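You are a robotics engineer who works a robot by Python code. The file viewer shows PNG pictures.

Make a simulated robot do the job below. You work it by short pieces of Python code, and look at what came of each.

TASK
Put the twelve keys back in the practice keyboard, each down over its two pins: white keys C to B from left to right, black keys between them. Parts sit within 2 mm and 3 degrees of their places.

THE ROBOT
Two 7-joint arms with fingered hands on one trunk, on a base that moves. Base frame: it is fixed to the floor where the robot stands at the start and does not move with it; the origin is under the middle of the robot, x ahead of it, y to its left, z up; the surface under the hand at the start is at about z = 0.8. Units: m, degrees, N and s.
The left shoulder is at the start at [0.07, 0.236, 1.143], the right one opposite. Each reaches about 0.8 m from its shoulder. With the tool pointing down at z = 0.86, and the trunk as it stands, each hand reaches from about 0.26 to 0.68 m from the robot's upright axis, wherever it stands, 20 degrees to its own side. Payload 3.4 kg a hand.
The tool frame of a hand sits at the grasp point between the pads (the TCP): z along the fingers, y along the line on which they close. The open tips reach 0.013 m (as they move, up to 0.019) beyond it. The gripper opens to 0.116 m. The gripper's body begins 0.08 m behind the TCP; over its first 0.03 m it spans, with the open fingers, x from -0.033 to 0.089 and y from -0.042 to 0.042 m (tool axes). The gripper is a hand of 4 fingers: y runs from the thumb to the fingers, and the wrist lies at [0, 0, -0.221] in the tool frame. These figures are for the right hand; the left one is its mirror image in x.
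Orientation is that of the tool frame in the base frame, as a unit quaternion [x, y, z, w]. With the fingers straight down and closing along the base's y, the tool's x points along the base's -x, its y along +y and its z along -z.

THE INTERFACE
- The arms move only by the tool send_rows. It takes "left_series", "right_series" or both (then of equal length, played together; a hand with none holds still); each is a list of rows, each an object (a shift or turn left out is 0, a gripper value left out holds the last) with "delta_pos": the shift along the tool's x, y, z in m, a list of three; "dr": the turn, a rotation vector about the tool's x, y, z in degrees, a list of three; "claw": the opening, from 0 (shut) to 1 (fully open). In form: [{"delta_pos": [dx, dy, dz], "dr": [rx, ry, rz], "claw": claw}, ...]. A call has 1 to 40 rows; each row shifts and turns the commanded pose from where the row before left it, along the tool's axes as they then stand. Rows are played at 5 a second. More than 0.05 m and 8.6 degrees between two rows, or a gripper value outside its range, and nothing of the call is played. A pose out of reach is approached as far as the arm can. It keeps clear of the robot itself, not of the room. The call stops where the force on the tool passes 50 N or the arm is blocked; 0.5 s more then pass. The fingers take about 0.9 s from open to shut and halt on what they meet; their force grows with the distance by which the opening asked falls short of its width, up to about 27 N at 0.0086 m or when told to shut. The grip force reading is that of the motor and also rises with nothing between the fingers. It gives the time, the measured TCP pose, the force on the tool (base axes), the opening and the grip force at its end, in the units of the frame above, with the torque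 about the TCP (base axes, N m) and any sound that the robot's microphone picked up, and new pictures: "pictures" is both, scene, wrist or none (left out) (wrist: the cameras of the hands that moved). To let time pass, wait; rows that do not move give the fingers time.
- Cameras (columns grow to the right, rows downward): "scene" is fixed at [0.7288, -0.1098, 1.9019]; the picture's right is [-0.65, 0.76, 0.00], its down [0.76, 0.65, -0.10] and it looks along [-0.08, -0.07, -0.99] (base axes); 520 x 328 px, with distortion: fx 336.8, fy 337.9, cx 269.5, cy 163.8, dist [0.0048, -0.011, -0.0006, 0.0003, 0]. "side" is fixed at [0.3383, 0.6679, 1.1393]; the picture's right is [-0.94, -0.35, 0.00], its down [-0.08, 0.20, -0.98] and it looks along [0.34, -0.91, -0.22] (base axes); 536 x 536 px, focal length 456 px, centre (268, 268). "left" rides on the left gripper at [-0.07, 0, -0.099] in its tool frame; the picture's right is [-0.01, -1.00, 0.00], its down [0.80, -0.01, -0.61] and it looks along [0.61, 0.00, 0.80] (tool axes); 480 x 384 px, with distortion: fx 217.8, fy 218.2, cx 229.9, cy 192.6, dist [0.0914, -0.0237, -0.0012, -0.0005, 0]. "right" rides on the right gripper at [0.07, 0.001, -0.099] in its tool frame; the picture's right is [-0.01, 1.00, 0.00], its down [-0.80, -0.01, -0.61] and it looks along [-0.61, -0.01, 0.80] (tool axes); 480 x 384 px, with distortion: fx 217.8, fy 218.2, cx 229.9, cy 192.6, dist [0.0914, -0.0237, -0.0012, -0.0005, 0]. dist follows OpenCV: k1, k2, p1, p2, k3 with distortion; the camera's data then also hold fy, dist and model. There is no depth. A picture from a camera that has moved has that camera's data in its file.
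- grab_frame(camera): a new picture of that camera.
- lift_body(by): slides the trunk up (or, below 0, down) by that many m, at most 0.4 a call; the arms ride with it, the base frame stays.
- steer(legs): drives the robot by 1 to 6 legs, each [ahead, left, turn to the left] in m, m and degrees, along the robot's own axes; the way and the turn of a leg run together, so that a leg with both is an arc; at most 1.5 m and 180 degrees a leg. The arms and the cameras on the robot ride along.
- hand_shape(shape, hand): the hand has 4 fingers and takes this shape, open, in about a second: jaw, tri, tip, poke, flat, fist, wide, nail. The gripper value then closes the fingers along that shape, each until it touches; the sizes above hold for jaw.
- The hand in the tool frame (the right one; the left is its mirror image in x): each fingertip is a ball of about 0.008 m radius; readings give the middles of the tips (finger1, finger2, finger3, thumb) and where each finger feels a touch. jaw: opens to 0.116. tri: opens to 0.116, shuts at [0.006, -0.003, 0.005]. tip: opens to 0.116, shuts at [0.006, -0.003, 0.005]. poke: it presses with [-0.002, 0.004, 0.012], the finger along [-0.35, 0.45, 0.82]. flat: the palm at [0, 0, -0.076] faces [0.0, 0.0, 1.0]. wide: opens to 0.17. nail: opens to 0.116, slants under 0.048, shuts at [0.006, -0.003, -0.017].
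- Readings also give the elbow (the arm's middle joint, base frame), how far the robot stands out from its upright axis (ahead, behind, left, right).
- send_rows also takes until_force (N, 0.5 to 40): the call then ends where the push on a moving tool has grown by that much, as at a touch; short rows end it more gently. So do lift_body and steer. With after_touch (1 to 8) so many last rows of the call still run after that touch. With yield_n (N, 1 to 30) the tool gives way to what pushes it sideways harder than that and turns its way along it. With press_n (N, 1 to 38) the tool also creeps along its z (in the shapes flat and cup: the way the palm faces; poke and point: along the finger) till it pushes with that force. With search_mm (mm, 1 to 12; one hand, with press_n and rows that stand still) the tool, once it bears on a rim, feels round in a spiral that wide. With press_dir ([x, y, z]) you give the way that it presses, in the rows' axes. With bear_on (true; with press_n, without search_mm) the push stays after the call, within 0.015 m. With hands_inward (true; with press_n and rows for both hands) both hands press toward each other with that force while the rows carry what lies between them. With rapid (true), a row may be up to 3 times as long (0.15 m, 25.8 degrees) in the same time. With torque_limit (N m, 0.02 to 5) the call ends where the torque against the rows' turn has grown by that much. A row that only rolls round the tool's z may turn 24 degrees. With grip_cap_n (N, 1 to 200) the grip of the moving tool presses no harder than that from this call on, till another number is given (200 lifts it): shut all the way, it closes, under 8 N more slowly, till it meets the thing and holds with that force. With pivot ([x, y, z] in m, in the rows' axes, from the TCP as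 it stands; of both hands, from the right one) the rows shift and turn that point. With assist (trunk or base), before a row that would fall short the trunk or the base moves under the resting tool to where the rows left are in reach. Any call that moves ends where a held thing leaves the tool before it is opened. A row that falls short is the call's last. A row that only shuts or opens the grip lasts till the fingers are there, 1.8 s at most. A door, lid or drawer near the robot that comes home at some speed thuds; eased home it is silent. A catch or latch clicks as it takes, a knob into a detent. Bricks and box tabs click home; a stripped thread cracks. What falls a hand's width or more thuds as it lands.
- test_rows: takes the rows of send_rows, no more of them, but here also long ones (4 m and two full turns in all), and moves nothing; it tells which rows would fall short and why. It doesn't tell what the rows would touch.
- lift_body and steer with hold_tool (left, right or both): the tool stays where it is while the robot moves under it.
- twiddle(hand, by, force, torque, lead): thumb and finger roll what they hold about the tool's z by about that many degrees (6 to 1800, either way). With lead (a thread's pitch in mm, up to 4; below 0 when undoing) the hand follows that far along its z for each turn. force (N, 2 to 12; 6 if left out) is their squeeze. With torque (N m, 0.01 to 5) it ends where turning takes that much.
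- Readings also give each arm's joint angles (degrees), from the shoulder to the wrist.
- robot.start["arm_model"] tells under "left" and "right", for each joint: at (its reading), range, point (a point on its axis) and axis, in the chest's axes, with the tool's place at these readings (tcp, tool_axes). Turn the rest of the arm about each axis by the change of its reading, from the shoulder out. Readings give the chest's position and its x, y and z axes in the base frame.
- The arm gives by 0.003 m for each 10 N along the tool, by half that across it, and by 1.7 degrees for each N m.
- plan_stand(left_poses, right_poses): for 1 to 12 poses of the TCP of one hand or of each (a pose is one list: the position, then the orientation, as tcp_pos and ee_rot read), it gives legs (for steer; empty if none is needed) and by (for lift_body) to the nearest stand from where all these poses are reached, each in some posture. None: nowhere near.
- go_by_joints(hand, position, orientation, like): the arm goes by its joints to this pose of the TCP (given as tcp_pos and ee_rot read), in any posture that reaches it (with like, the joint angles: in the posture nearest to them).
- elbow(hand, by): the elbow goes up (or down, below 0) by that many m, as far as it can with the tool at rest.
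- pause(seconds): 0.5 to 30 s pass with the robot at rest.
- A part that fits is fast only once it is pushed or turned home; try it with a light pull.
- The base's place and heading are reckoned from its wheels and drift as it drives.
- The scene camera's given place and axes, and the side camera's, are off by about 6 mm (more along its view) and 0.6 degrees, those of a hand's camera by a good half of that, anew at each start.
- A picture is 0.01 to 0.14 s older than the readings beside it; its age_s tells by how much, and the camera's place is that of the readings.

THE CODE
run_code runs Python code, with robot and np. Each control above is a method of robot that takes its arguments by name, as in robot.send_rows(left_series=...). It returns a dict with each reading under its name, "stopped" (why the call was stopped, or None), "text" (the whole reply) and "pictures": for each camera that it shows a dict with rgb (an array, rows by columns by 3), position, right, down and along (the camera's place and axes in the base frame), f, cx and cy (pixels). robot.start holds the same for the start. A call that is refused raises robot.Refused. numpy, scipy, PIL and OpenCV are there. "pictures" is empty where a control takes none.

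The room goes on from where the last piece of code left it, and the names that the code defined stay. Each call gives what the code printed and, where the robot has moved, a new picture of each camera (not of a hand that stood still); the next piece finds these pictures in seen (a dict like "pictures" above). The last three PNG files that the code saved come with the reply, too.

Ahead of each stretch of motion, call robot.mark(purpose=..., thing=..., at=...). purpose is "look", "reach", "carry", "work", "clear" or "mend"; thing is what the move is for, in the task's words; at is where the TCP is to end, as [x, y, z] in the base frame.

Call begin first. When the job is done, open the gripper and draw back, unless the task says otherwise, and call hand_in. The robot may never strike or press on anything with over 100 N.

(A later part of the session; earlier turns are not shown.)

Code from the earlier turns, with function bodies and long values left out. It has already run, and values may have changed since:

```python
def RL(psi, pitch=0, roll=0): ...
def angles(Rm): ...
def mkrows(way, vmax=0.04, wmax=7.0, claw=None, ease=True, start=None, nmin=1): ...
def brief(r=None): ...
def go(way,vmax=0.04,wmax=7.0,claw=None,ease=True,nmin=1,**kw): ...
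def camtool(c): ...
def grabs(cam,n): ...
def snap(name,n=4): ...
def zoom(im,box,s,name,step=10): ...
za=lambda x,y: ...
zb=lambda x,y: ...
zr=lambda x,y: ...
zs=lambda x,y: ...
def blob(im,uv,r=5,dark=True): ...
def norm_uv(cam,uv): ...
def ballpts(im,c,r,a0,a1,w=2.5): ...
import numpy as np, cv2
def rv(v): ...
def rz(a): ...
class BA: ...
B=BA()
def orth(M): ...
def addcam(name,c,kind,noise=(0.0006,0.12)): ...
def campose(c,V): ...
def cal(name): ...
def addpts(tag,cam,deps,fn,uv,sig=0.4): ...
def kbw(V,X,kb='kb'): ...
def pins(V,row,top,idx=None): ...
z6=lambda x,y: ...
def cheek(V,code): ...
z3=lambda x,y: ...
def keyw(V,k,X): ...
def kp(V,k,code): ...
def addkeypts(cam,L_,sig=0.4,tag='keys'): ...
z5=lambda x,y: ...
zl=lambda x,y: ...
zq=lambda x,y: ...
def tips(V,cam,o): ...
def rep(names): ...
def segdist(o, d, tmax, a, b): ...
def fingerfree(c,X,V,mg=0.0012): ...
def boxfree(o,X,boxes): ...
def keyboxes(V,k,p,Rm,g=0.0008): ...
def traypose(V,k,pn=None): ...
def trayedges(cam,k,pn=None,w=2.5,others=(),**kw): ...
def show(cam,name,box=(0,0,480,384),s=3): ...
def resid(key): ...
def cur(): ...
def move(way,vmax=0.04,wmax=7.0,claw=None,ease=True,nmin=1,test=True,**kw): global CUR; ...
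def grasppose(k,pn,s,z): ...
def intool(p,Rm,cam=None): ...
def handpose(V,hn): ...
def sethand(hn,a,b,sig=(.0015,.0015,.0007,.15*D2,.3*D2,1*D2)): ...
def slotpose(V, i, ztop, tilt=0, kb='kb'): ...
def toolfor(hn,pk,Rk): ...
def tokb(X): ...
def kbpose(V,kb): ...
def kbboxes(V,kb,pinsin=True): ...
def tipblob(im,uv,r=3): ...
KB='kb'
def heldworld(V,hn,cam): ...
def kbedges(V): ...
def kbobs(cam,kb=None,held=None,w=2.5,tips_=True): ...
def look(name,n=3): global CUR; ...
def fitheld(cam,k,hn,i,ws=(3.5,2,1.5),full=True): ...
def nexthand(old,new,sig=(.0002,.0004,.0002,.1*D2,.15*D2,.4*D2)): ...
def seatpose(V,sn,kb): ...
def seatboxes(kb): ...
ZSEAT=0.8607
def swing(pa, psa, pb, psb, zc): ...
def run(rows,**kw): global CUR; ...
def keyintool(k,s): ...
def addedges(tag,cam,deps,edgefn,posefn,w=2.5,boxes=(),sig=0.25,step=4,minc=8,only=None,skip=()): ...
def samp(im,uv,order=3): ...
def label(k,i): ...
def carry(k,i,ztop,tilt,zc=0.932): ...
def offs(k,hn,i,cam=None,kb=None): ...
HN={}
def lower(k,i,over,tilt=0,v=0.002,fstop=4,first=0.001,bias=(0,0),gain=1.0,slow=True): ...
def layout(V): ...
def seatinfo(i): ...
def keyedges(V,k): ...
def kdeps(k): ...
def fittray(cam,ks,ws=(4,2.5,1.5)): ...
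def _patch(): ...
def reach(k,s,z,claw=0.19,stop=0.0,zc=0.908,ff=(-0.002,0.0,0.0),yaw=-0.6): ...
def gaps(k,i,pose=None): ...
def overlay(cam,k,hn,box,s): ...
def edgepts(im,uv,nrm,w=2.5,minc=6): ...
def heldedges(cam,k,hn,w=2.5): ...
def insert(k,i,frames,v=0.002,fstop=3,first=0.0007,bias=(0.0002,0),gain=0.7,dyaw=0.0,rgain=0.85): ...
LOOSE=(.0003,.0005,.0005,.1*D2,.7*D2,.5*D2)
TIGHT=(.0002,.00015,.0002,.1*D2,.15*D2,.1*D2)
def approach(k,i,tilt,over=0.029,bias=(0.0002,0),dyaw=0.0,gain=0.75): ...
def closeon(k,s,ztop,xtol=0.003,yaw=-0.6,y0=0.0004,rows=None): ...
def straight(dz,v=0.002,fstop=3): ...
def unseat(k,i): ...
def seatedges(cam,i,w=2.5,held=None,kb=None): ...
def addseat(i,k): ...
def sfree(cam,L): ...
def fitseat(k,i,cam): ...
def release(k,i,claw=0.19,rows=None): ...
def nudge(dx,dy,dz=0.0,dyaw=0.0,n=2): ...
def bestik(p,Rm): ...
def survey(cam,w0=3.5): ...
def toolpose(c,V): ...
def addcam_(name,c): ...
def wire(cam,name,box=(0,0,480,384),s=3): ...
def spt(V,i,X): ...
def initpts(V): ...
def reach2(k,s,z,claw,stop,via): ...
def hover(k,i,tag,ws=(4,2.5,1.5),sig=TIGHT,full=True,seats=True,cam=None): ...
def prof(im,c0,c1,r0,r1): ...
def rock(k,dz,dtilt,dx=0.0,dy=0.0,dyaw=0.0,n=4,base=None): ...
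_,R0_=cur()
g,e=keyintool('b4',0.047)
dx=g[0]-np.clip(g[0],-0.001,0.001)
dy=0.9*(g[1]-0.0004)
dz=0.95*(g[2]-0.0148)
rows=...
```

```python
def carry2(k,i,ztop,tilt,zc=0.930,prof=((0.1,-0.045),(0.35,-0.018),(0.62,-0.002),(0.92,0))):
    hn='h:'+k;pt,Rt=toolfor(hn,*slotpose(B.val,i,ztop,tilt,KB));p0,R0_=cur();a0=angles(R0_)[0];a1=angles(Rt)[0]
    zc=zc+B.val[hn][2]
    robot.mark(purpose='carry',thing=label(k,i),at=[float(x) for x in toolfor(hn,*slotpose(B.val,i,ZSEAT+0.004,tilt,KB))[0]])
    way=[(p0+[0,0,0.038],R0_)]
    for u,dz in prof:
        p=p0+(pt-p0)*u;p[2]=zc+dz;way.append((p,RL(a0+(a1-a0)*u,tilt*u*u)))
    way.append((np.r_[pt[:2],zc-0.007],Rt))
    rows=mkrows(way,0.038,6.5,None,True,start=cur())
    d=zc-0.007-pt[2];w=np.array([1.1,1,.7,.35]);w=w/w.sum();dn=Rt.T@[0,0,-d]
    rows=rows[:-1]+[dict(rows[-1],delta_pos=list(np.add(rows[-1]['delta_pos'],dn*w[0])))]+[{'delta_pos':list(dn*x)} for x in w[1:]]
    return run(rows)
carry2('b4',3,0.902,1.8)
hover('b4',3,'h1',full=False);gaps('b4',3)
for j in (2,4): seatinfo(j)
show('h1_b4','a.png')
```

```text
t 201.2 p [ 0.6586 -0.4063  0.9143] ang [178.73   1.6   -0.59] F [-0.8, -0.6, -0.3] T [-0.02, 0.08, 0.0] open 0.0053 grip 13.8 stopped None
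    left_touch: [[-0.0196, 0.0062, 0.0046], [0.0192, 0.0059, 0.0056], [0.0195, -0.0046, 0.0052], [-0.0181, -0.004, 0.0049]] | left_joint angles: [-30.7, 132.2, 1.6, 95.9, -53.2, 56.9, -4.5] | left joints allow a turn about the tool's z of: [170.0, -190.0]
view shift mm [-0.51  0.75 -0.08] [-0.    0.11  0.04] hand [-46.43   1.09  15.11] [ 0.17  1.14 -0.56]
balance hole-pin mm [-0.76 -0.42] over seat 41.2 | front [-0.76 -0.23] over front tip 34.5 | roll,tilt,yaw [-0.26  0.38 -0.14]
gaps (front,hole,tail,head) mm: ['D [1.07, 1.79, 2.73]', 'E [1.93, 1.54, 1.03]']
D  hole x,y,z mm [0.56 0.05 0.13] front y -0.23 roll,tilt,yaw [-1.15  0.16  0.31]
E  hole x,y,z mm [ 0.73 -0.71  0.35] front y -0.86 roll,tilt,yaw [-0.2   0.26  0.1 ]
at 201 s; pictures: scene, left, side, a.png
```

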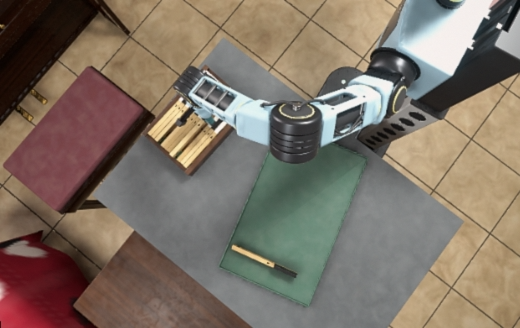

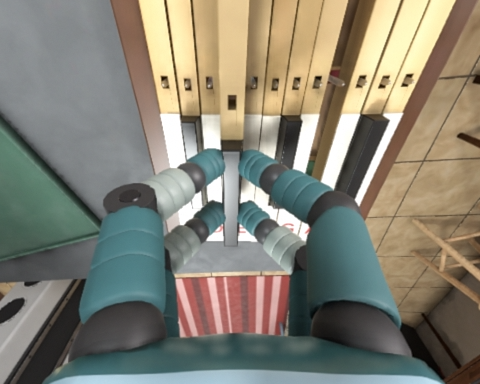

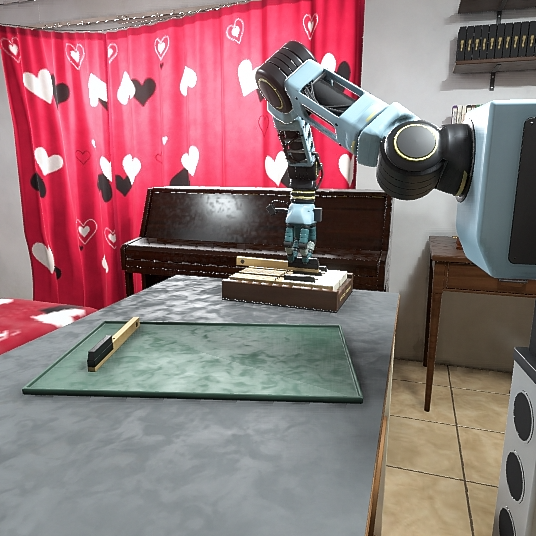

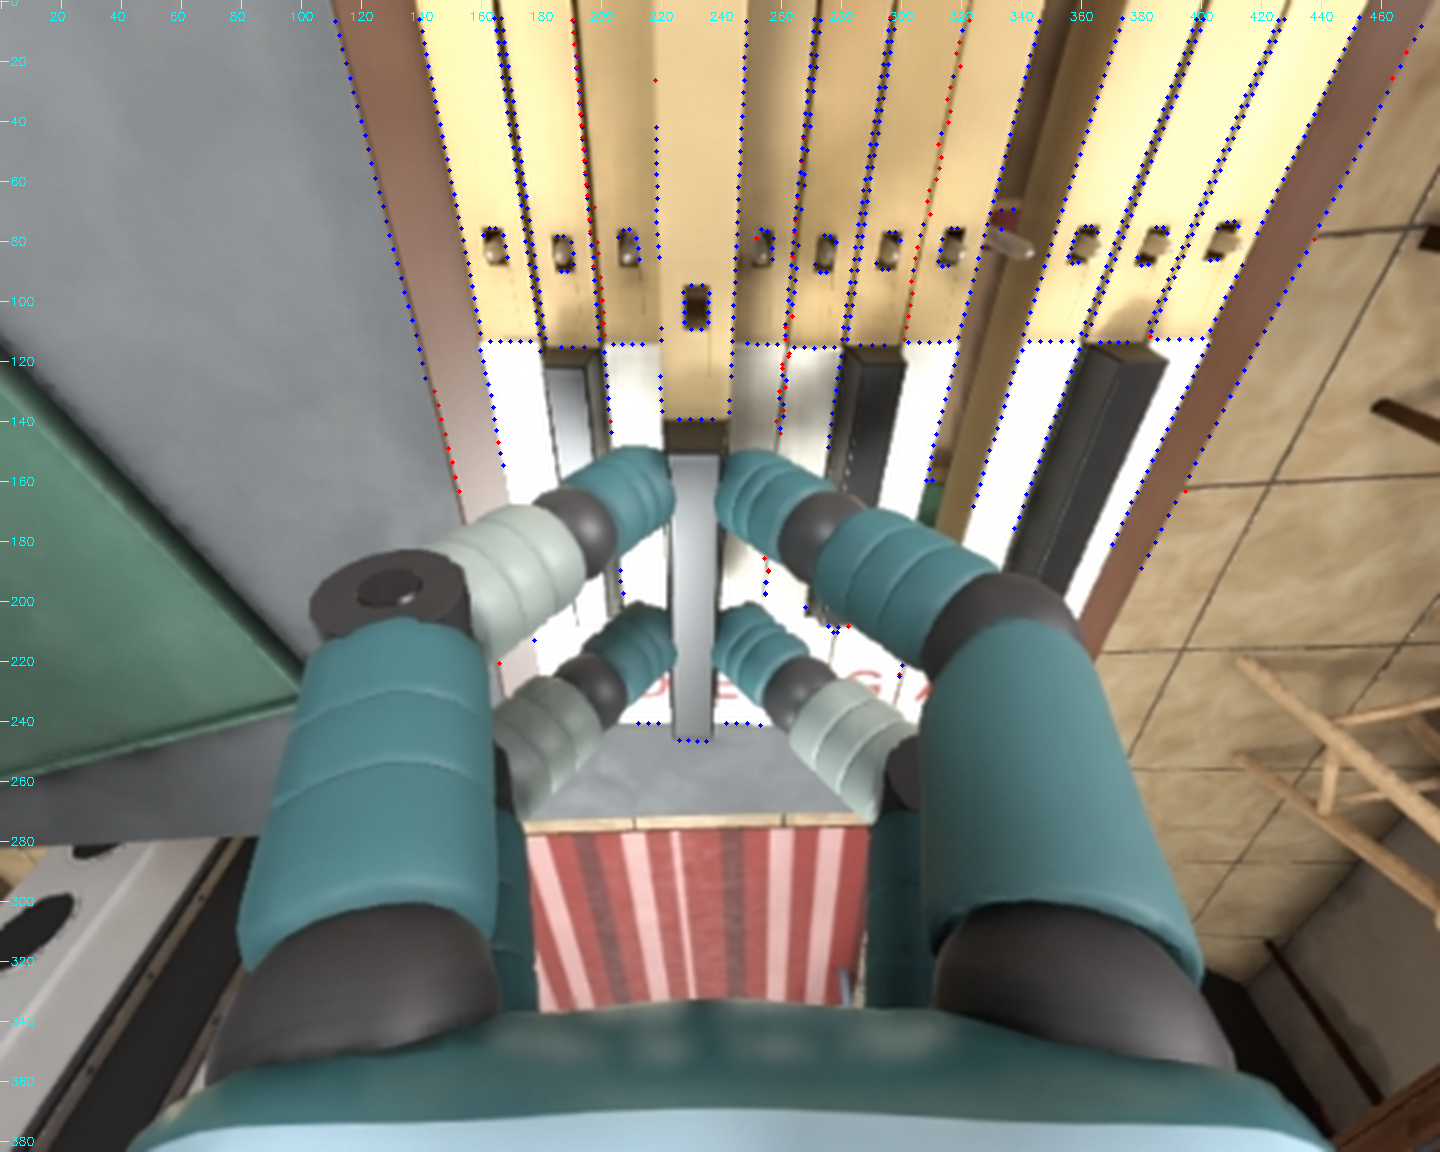

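```python
approach('b4',3,0.8,over=0.029,bias=(0.0004,-0.00015),dyaw=0.2,gain=0.9)
for j in (2,4): seatinfo(j)
show('h2_b4','a.png',(140,40,340,270),5)
```

```text
t 202.4 p [ 0.6595 -0.4045  0.9026] ang [179.3    2.29  -0.47] F [-0.1, 0.6, -1.5] T [0.03, 0.09, 0.03] open 0.0051 grip 13.9 stopped None
    left_touch: [[-0.0192, 0.0059, 0.0052], [0.019, 0.0067, 0.0054], [0.019, -0.004, 0.0054], [-0.0178, -0.0053, 0.0055]] | left_joint angles: [-32.1, 132.3, 1.1, 96.5, -54.2, 54.7, -3.1] | left joints allow a turn about the tool's z of: [170.0, -180.0]
view shift mm [-1.23  0.99 -1.28] [ 0.16 -0.01  0.06] hand [-46.36   1.01  15.31] [ 0.17  0.92 -0.44]
balance hole-pin mm [0.98 1.94] over seat 28.9 | front [1.01 1.42] over front tip 20.9 | roll,tilt,yaw [-0.38  1.34  0.38]
gaps (front,hole,tail,head) mm: ['D [-0.47, -0.58, -0.73]', 'E [3.45, 3.89, 4.47]']
D  hole x,y,z mm [0.6  0.05 0.14] front y -0.24 roll,tilt,yaw [-1.14  0.16  0.31]
E  hole x,y,z mm [ 0.69 -0.7   0.32] front y -0.86 roll,tilt,yaw [-0.19  0.25  0.1 ]
at 202 s; pictures: scene, left, side, a.png
```

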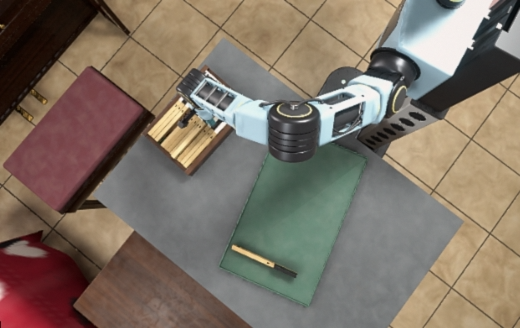

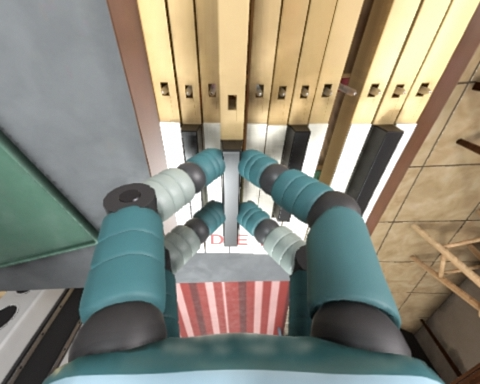

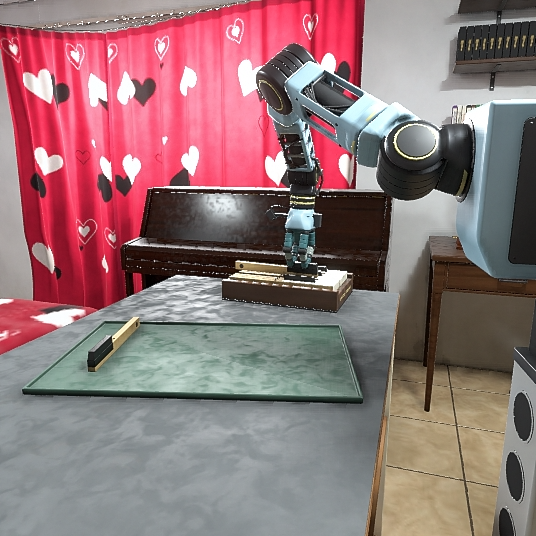

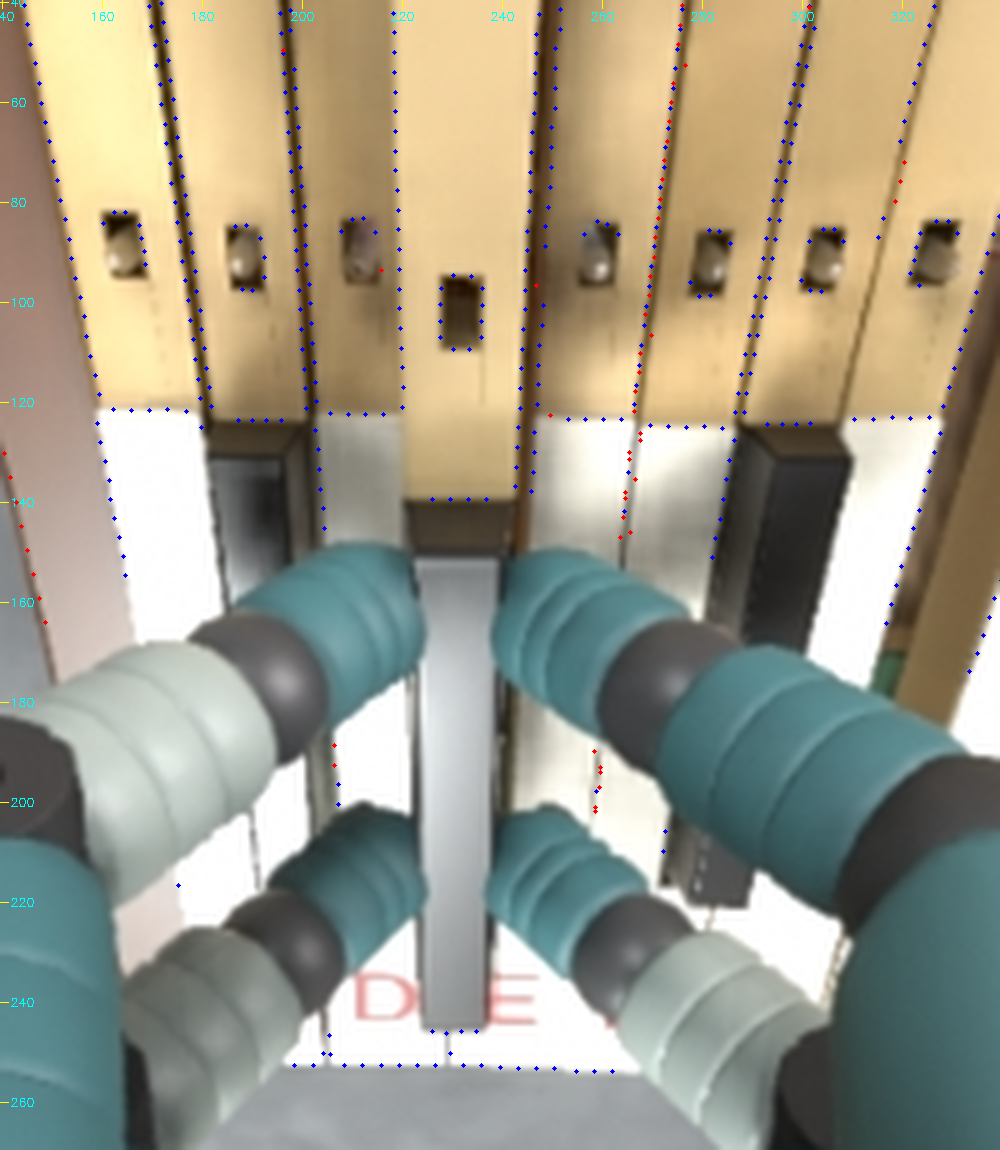

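```python
rows,pn=rock('b4',-0.0013,-0.3,dx=-0.0004,dy=-0.0019,dyaw=-0.1,n=2)
run(rows,until_force=3)
hover('b4',3,'h3',sig=TIGHT,full=False);gaps('b4',3)
```

```text
t 203.3 p [ 0.6595 -0.4063  0.902 ] ang [178.97   1.72  -0.13] F [0.9, -0.2, -0.2] T [0.02, 0.04, -0.02] open 0.0051 grip 13.2 stopped None
    left_touch: [[-0.0191, 0.0063, 0.0041], [0.0195, 0.006, 0.0046], [0.0182, -0.0038, 0.0051], [-0.0178, -0.0048, 0.0049]] | left_joint angles: [-32.5, 131.9, 1.6, 96.0, -54.0, 54.8, -4.0] | left joints allow a turn about the tool's z of: [170.0, -190.0]
view shift mm [-0.38  0.11 -0.63] [ 0.03  0.01 -0.02] hand [-46.31   1.02  15.4 ] [ 0.17  0.86 -0.43]
balance hole-pin mm [ 0.76 -0.48] over seat 28.3 | front [ 0.77 -0.23] over front tip 20.9 | roll,tilt,yaw [-0.05  0.92 -0.18]
gaps (front,hole,tail,head) mm: ['D [1.03, 1.83, 2.88]', 'E [1.96, 1.48, 0.84]']
at 203 s; pictures: scene, side
```

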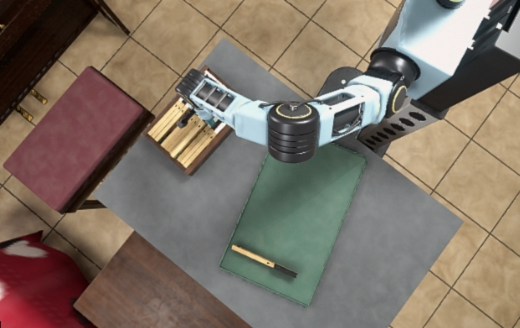

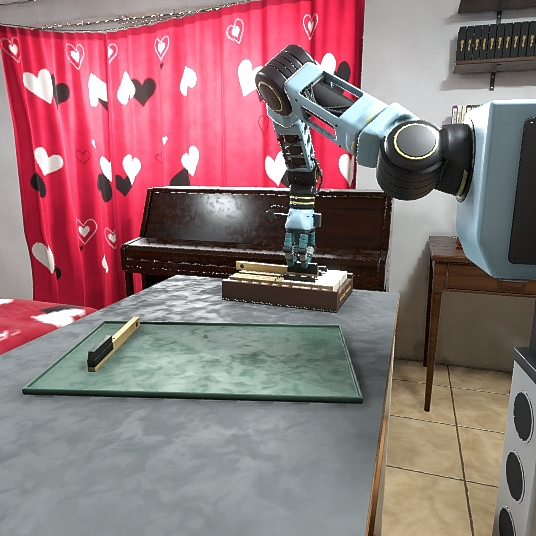

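```python
rows,pn=rock('b4',-0.0115,0.0,dx=-0.0002,dy=0.0,n=6)
run(rows,until_force=3)
hover('b4',3,'h4',sig=LOOSE,full=False);gaps('b4',3)
for j in (2,4): seatinfo(j)
wire('h4_b4','a.png',(140,60,340,290),5)
```

```text
t 204.9 p [ 0.6609 -0.4073  0.8915] ang [178.97   1.72  -0.13] F [-0.8, 0.6, 0.5] T [0.03, 0.03, 0.02] open 0.0051 grip 13.8 stopped None
    left_touch: [[-0.0192, 0.0056, 0.0048], [0.0192, 0.0048, 0.0043], [0.0187, -0.004, 0.0053], [-0.0177, -0.0039, 0.0048]] | left_joint angles: [-34.4, 131.9, 2.0, 95.7, -54.3, 53.5, -3.7] | left joints allow a turn about the tool's z of: [170.0, -190.0]
view shift mm [-0.16  0.13  0.14] [0.03 0.06 0.06] hand [-46.3    1.23  15.43] [ 0.17  1.02 -0.71]
balance hole-pin mm [ 0.05 -0.61] over seat 17.7 | front [ 0.05 -0.9 ] over front tip 10.5 | roll,tilt,yaw [-0.09  0.82  0.21]
gaps (front,hole,tail,head) mm: ['D [1.82, 1.97, 2.17]', 'E [1.18, 1.33, 1.53]']
D  hole x,y,z mm [0.67 0.05 0.14] front y -0.23 roll,tilt,yaw [-1.11  0.16  0.3 ]
E  hole x,y,z mm [ 0.71 -0.69  0.29] front y -0.84 roll,tilt,yaw [-0.28  0.22  0.12]
at 205 s; pictures: scene, left, side, a.png
```

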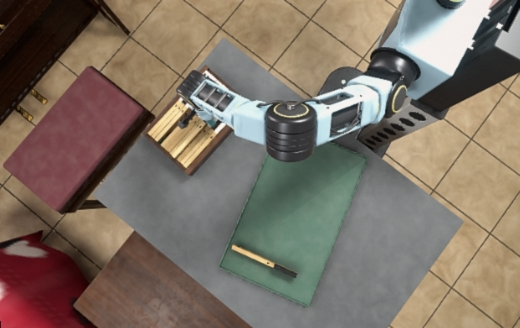

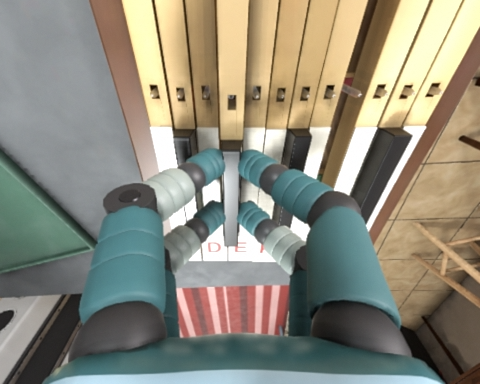

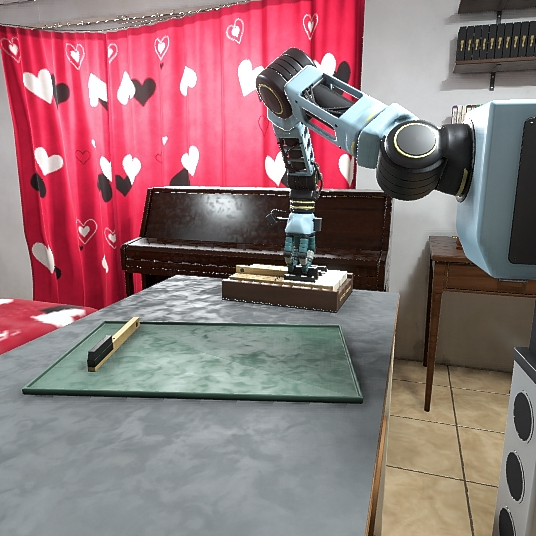

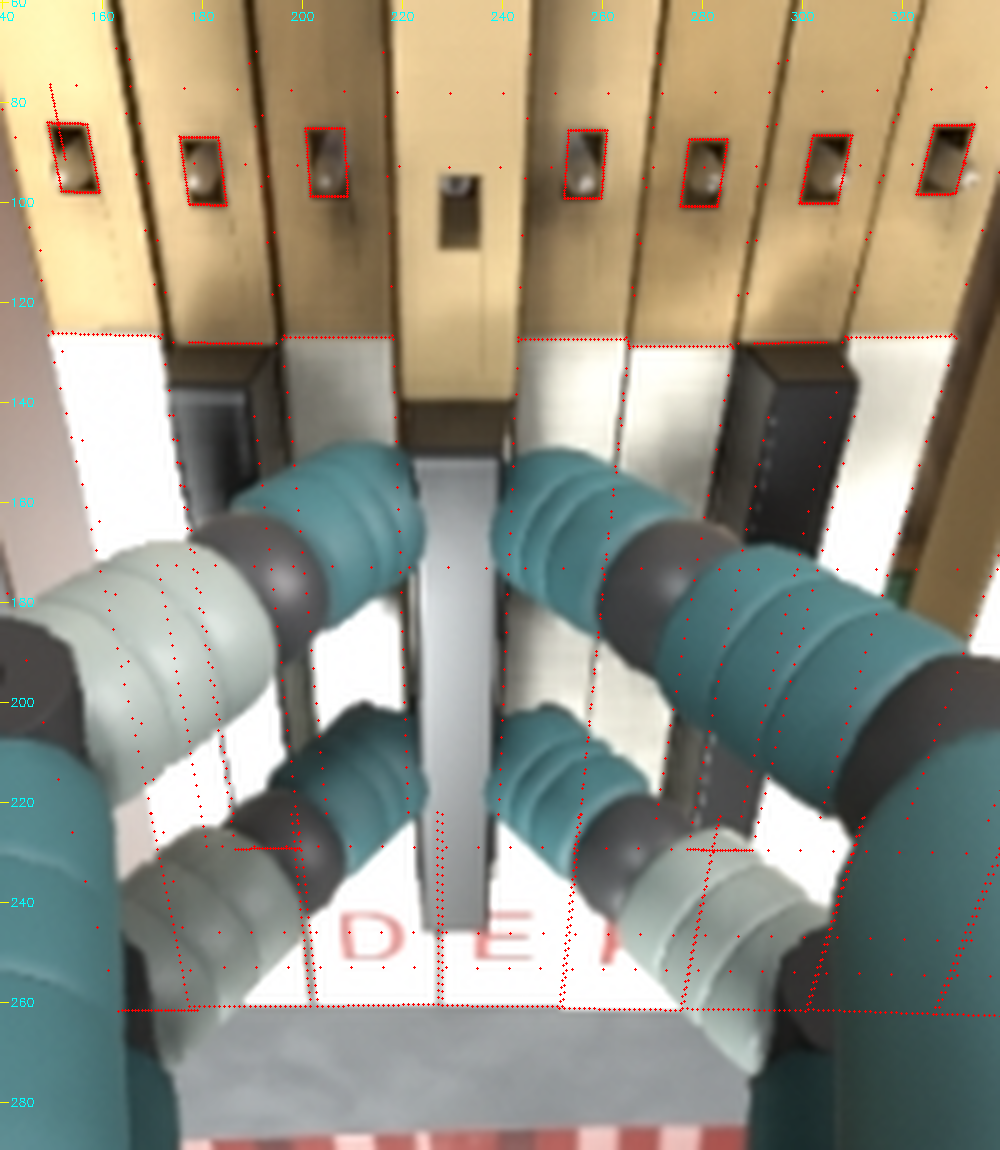

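```python
rows,pn=rock('b4',-0.013,0.4,dx=0.0002,dy=0.0003,n=6)
run(rows,until_force=3)
hover('b4',3,'h5',sig=LOOSE,full=False);gaps('b4',3)
for j in (1,2,4): seatinfo(j)
wire('h5_b4','a.png',(140,60,340,290),5)
```

```text
t 206.5 p [ 0.6587 -0.4069  0.8782] ang [178.85   2.4   -0.37] F [0.6, -0.4, -0.6] T [0.0, 0.04, 0.01] open 0.0049 grip 14.3 stopped None
    left_touch: [[-0.0189, 0.0062, 0.0052], [0.0193, 0.0061, 0.0047], [0.0195, -0.0043, 0.0055], [-0.0181, -0.0041, 0.005]] | left_joint angles: [-36.7, 132.3, 2.2, 95.8, -55.2, 51.3, -2.6] | left joints allow a turn about the tool's z of: [170.0, -180.0]
view shift mm [-0.07  0.1   0.52] [ 0.09 -0.12  0.1 ] hand [-46.35   1.09  15.3 ] [ 0.16  0.87 -0.47]
balance hole-pin mm [ 0.29 -0.56] over seat 4.8 | front [ 0.32 -0.64] over front tip -3.5 | roll,tilt,yaw [-0.11  1.56  0.06]
gaps (front,hole,tail,head) mm: ['D [1.51, 1.9, 2.4]', 'E [1.46, 1.38, 1.27]']
C# hole x,y,z mm [-0.52 -0.05 -0.1 ] front y 0.27 roll,tilt,yaw [-0.76 -0.07 -0.04]
D  hole x,y,z mm [0.69 0.04 0.17] front y -0.25 roll,tilt,yaw [-1.08  0.17  0.3 ]
E  hole x,y,z mm [ 0.73 -0.68  0.27] front y -0.82 roll,tilt,yaw [-0.28  0.23  0.11]
at 206 s; pictures: scene, left, side, a.png
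```

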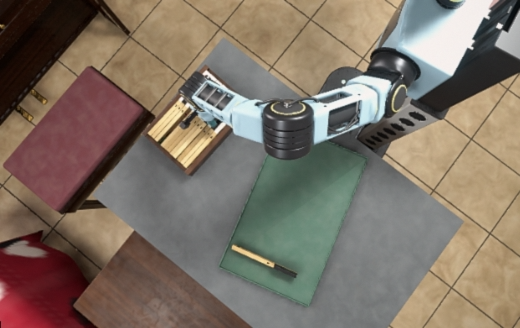

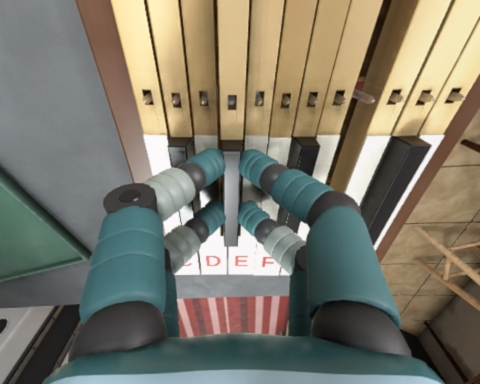

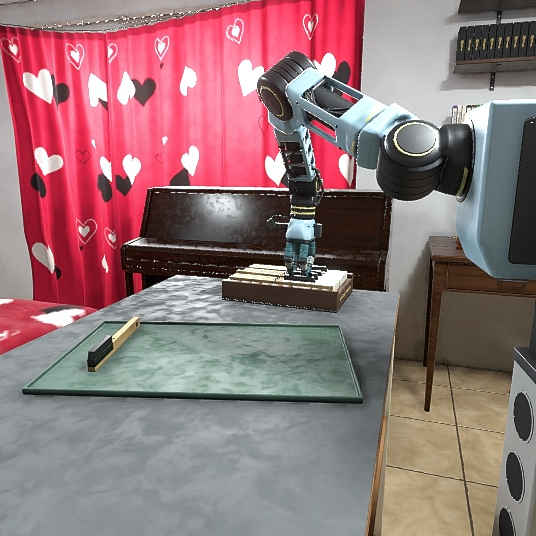

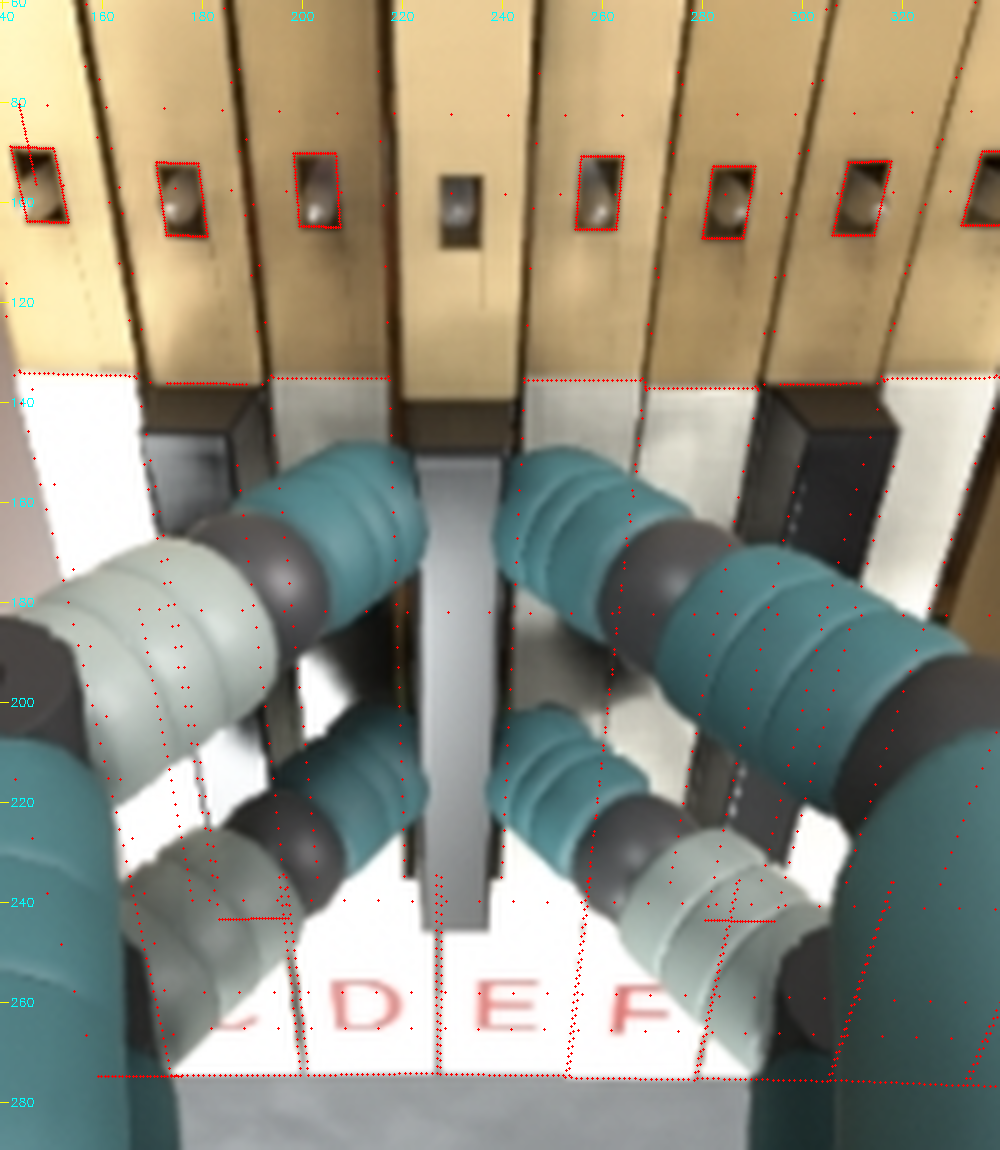

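```python
release('b4',3,claw=0.125)
for j in (1,2,4): seatinfo(j)
wire('r_b4','a.png',(140,60,340,290),5)
```

```text
t 207.4 p [ 0.6594 -0.4066  0.8774] ang [178.85   2.4   -0.25] F [0.2, 0.1, -0.9] T [-0.01, 0.01, 0.0] open 0.0123 grip 0.1 stopped None
    left_mean force: [0.18, 0.57, -0.31] | left_touch: [-, [0.0183, 0.0259, 0.0023], -, -] | left_joint angles: [-36.8, 132.4, 2.2, 95.8, -55.3, 51.1, -2.6] | left joints allow a turn about the tool's z of: [170.0, -180.0]
r_b4/S3. sl:0.05/0.12(34) sr:0.01/0.11(34) o2:-0.29/0.16(4) o3:0.05/0.02(2) o4:0.09/0.02(2) kb:-0.08/0.02(4) kf:-0.03/0.32(4)
D# hole x,y,z mm [-0.53 -0.32 -0.11] front y -0.84 roll,tilt,yaw [-0.06  0.01  0.39]
C# hole x,y,z mm [-0.54 -0.02 -0.12] front y 0.32 roll,tilt,yaw [-0.78 -0.06 -0.06]
D  hole x,y,z mm [ 0.72 -0.01  0.21] front y -0.33 roll,tilt,yaw [-1.04  0.17  0.31]
E  hole x,y,z mm [ 0.74 -0.68  0.28] front y -0.81 roll,tilt,yaw [-0.26  0.24  0.1 ]
at 207 s; pictures: scene, left, side, a.png
```

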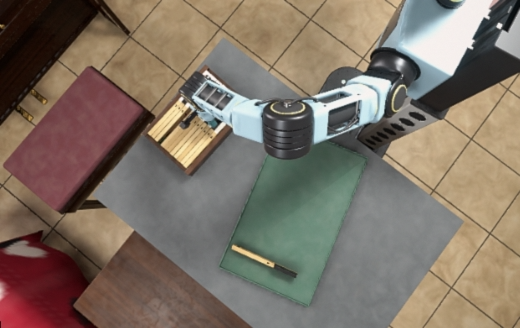

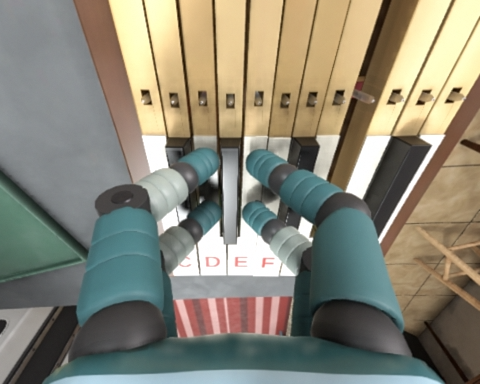

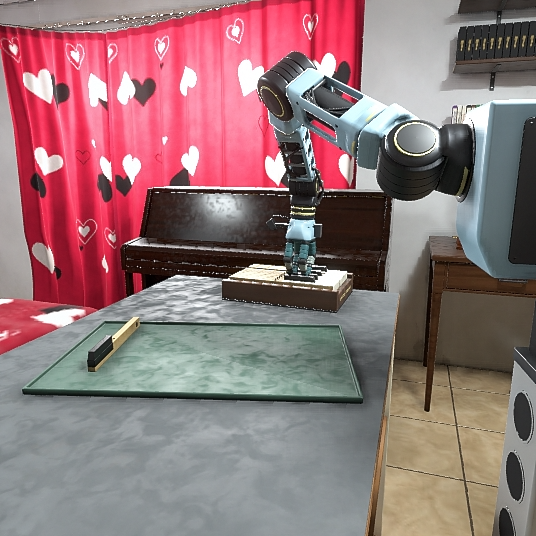

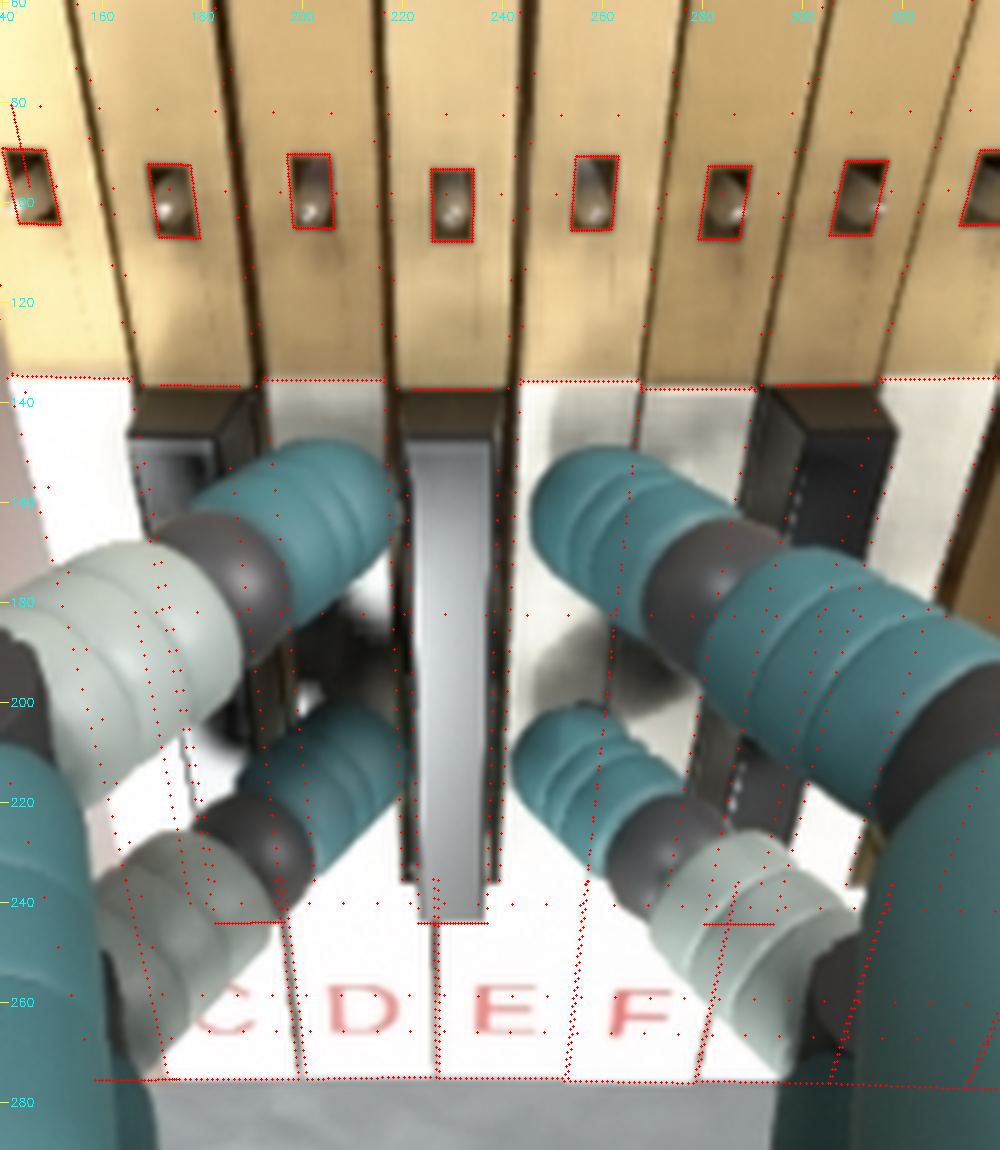

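```python
rows,g,Rg=reach('b5',0.047,0.840,0.18,stop=0.012,ff=(0,0,0))
print([np.round(np.array(r['delta_pos'])*1e3,1).tolist() for r in rows[:5]])
run(rows)
look('g_b5');fittray('g_b5',['b5']);resid('g_b5/Et:b5.');keyintool('b5',0.047)
print(np.round(B.val['v:g_b5'][:3]*1e3,2),np.round(np.degrees(B.val['v:g_b5'][3:]),2))
show('g_b5','a.png')
```

```text
[[-0.7, 0.1, -15.9], [-5.6, 12.1, -9.3], [-17.5, 44.3, -3.6], [-9.9, 37.4, -2.1], [-6.4, 38.2, -1.7]]
t 212.2 p [0.875  0.0695 0.8488] ang [106.58   0.14   0.18] F [-0.2, -0.1, -0.5] T [0.01, 0.01, -0.02] open 0.0201 grip 0.0 stopped None
    left_joint angles: [56.8, 124.6, -106.6, 68.6, -51.3, 59.3, -154.3] | left joints allow a turn about the tool's z of: [20.0, -360.0]
g_b5/Et:b5. sl:-0.05/0.05(32) sr:0.09/0.09(32) o1:-0.00/0.01(4) o2:-0.11/0.04(4) o3:-0.06/0.03(2) o4:-0.13/0.01(2) kb:0.12/0.03(4) kf:0.01/0.03(4)
b5 grip point in tool mm [ 0.17 -1.17 24.85] rot [-0.1   0.24 -0.52]
[ 0.29 -0.66 -0.14] [-0.05 -0.01 -0.13]
at 212 s; pictures: scene, left, side, a.png
```

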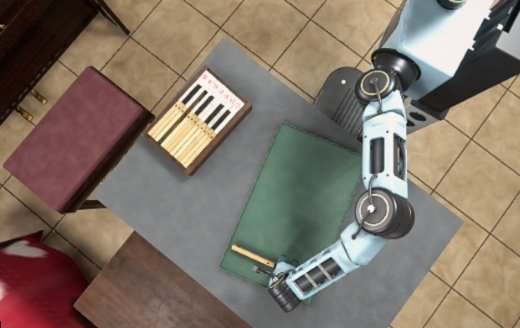

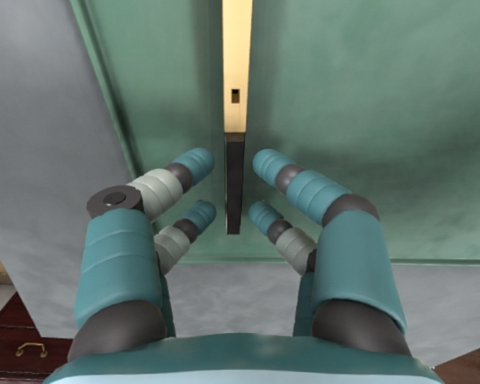

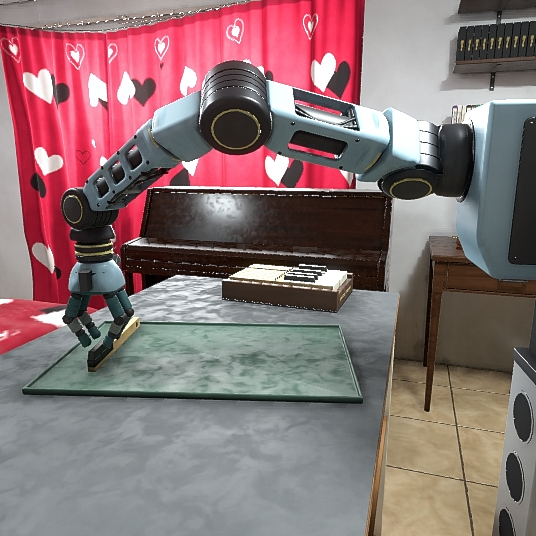

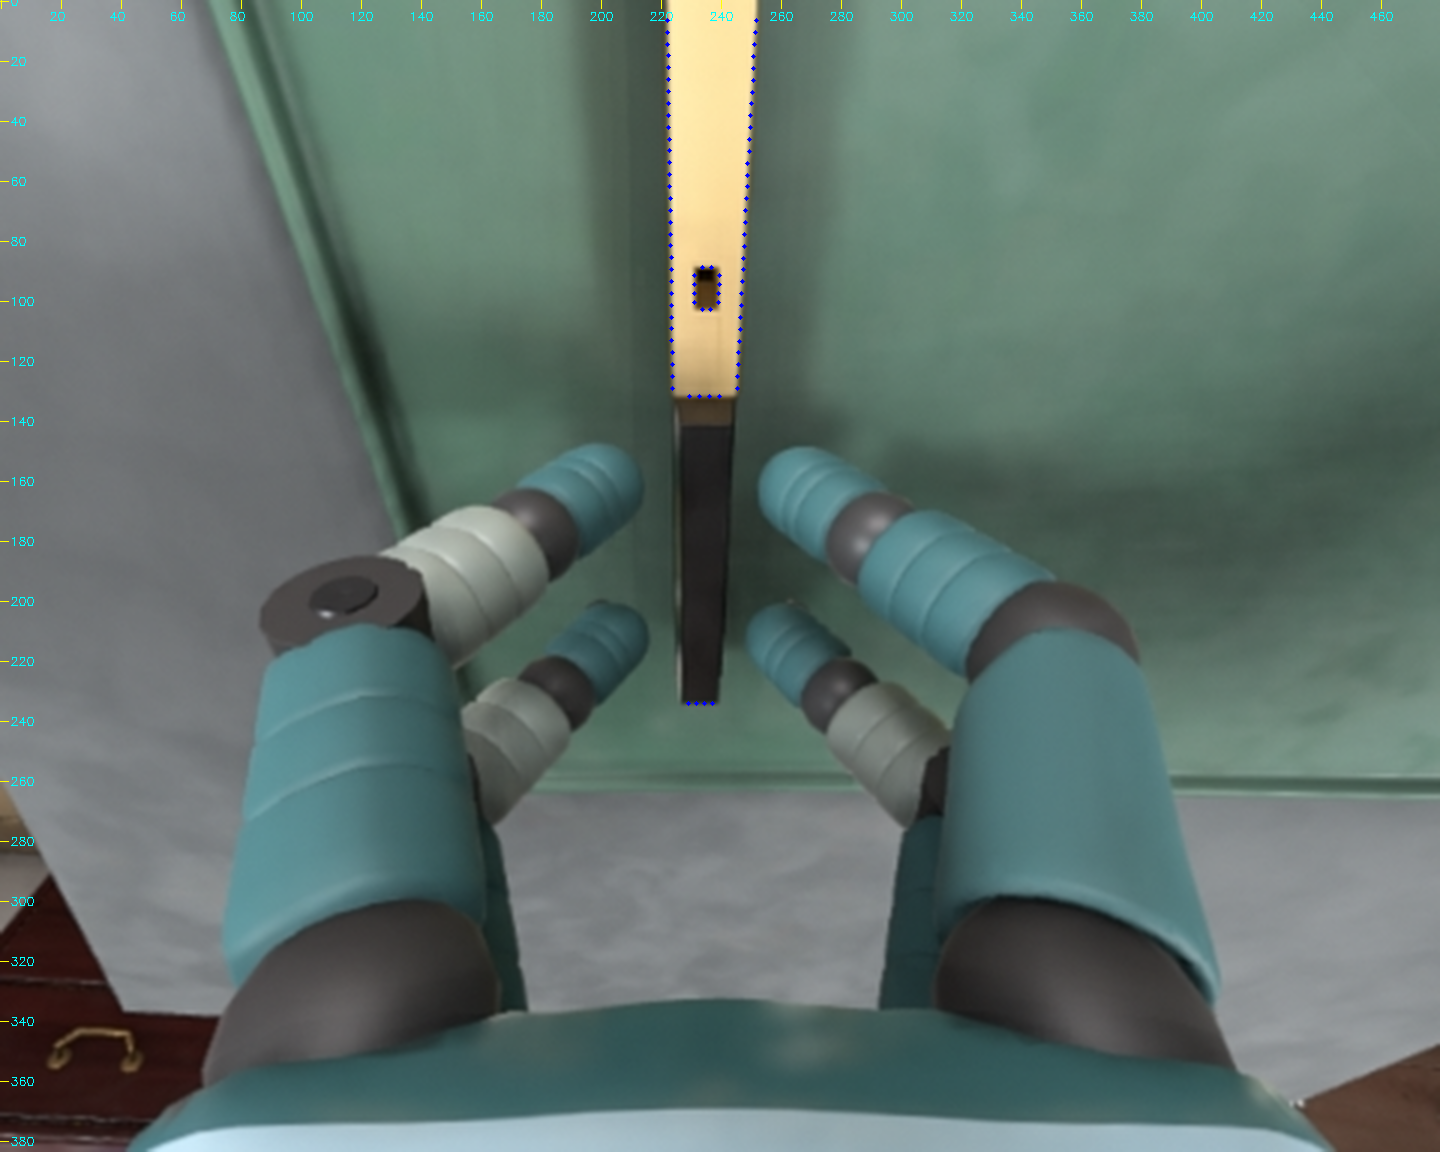

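```python
g,e=keyintool('b5',0.047)
dx=g[0]-np.clip(g[0],-0.001,0.001);dy=0.8*(g[1]-0.0004);dz=0.95*(g[2]-0.0148)
rows=[{'delta_pos':[dx*.6,dy*.7,dz*.5],'claw':0.165},{'delta_pos':[dx*.4,dy*.3,dz*.35]},{'delta_pos':[0,0,dz*.15]},{'claw':0.0}]
closeon('b5',0.047,0.0148,rows=rows)
```

```text
b5 grip point in tool mm [ 0.17 -1.17 24.85] rot [-0.1   0.24 -0.52]
t 214.0 p [0.8718 0.0701 0.8401] ang [106.58   0.14   0.18] F [-0.1, 0.3, 0.8] T [0.03, 0.0, 0.01] open 0.0062 grip 14.1 stopped None
    left_touch: [[-0.0187, 0.006, 0.0051], [0.0178, 0.0052, 0.0056], [0.0184, -0.0055, 0.0045], [-0.0186, -0.0043, 0.004]] | left_joint angles: [57.4, 124.1, -108.0, 68.9, -51.2, 57.9, -154.1] | left joints allow a turn about the tool's z of: [20.0, -360.0]
c_b5/Et:b5@c. sl:-0.05/0.07(34) sr:0.11/0.12(34) o1:-0.07/0.24(4) o2:-0.03/0.13(4) o3:0.03/0.00(2) o4:-0.09/0.00(2) kb:-0.02/0.13(4) kf:0.03/0.03(4)
b5 grip point in tool mm [ 0.56  0.23 15.  ] rot [-0.18  0.28 -0.79]
h:b5 [-0.0464  0.0009  0.0152] [-0.1848  0.2843 -0.7864]
at 214 s; pictures: scene, left, side
```

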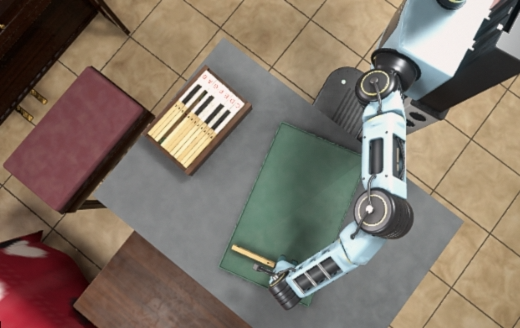

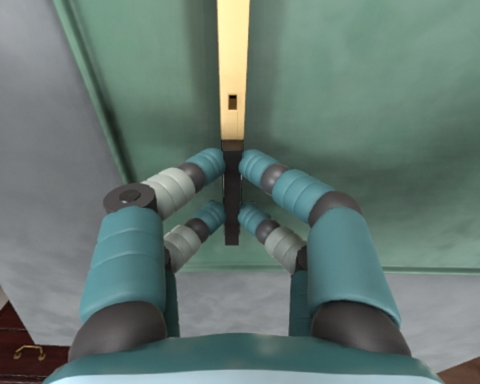

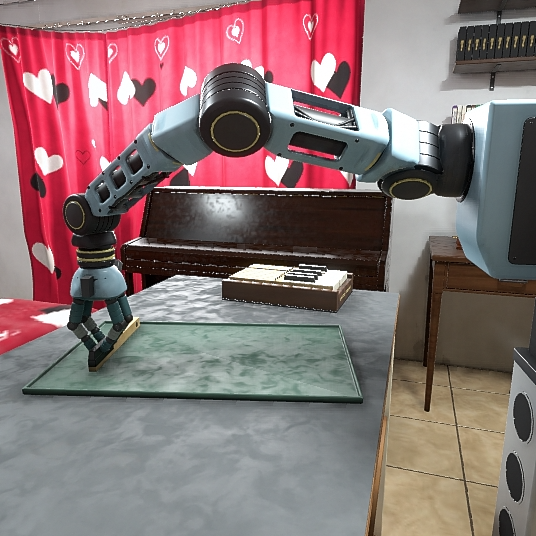

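```python
carry2('b5',8,0.901,2.0,zc=0.928,prof=((0.1,-0.042),(0.35,-0.014),(0.6,-0.001),(0.92,0)))
hover('b5',8,'h1',full=False);gaps('b5',8)
for j in (3,6,7,9,10): seatinfo(j)
show('h1_b5','a.png')
```

```text
t 219.6 p [ 0.6566 -0.4733  0.9138] ang [178.62   2.29  -0.03] F [-0.9, 0.0, -0.3] T [-0.01, 0.07, -0.02] open 0.0058 grip 13.4 stopped None
    left_touch: [[-0.019, 0.0066, 0.0047], [0.02, 0.0049, 0.0035], [0.0191, -0.0055, 0.004], [-0.0176, -0.0051, 0.0049]] | left_joint angles: [-46.9, 137.1, 15.7, 80.0, -50.0, 60.8, -6.0] | left joints allow a turn about the tool's z of: [170.0, -180.0]
view shift mm [-0.29  0.87 -1.36] [-0.13  0.04  0.05] hand [-47.     0.36  15.  ] [-0.18  1.18 -0.61]
balance hole-pin mm [-1.43  0.07] over seat 40.1 | front [-1.41  0.35] over front tip 32.5 | roll,tilt,yaw [-0.07  1.08 -0.2 ]
gaps (front,hole,tail,head) mm: ['G [0.7, 1.15, 1.73]', 'A [1.48, 0.81, -0.07]']
D# hole x,y,z mm [-0.42 -0.31  0.23] front y -0.79 roll,tilt,yaw [-0.05  0.19  0.36]
F# hole x,y,z mm [ 0.06 -0.2   0.33] front y -0.19 roll,tilt,yaw [-0.31  0.16  0.07]
G  hole x,y,z mm [ 0.72  0.21 -0.09] front y 0.08 roll,tilt,yaw [-0.05  0.1   0.07]
A  hole x,y,z mm [ 0.36  0.31 -0.14] front y -0.43 roll,tilt,yaw [0.96 0.13 0.21]
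A# hole x,y,z mm [-0.26 -0.37 -0.16] front y -1.03 roll,tilt,yaw [0.9  0.08 0.25]
at 220 s; pictures: scene, left, side, a.png
```

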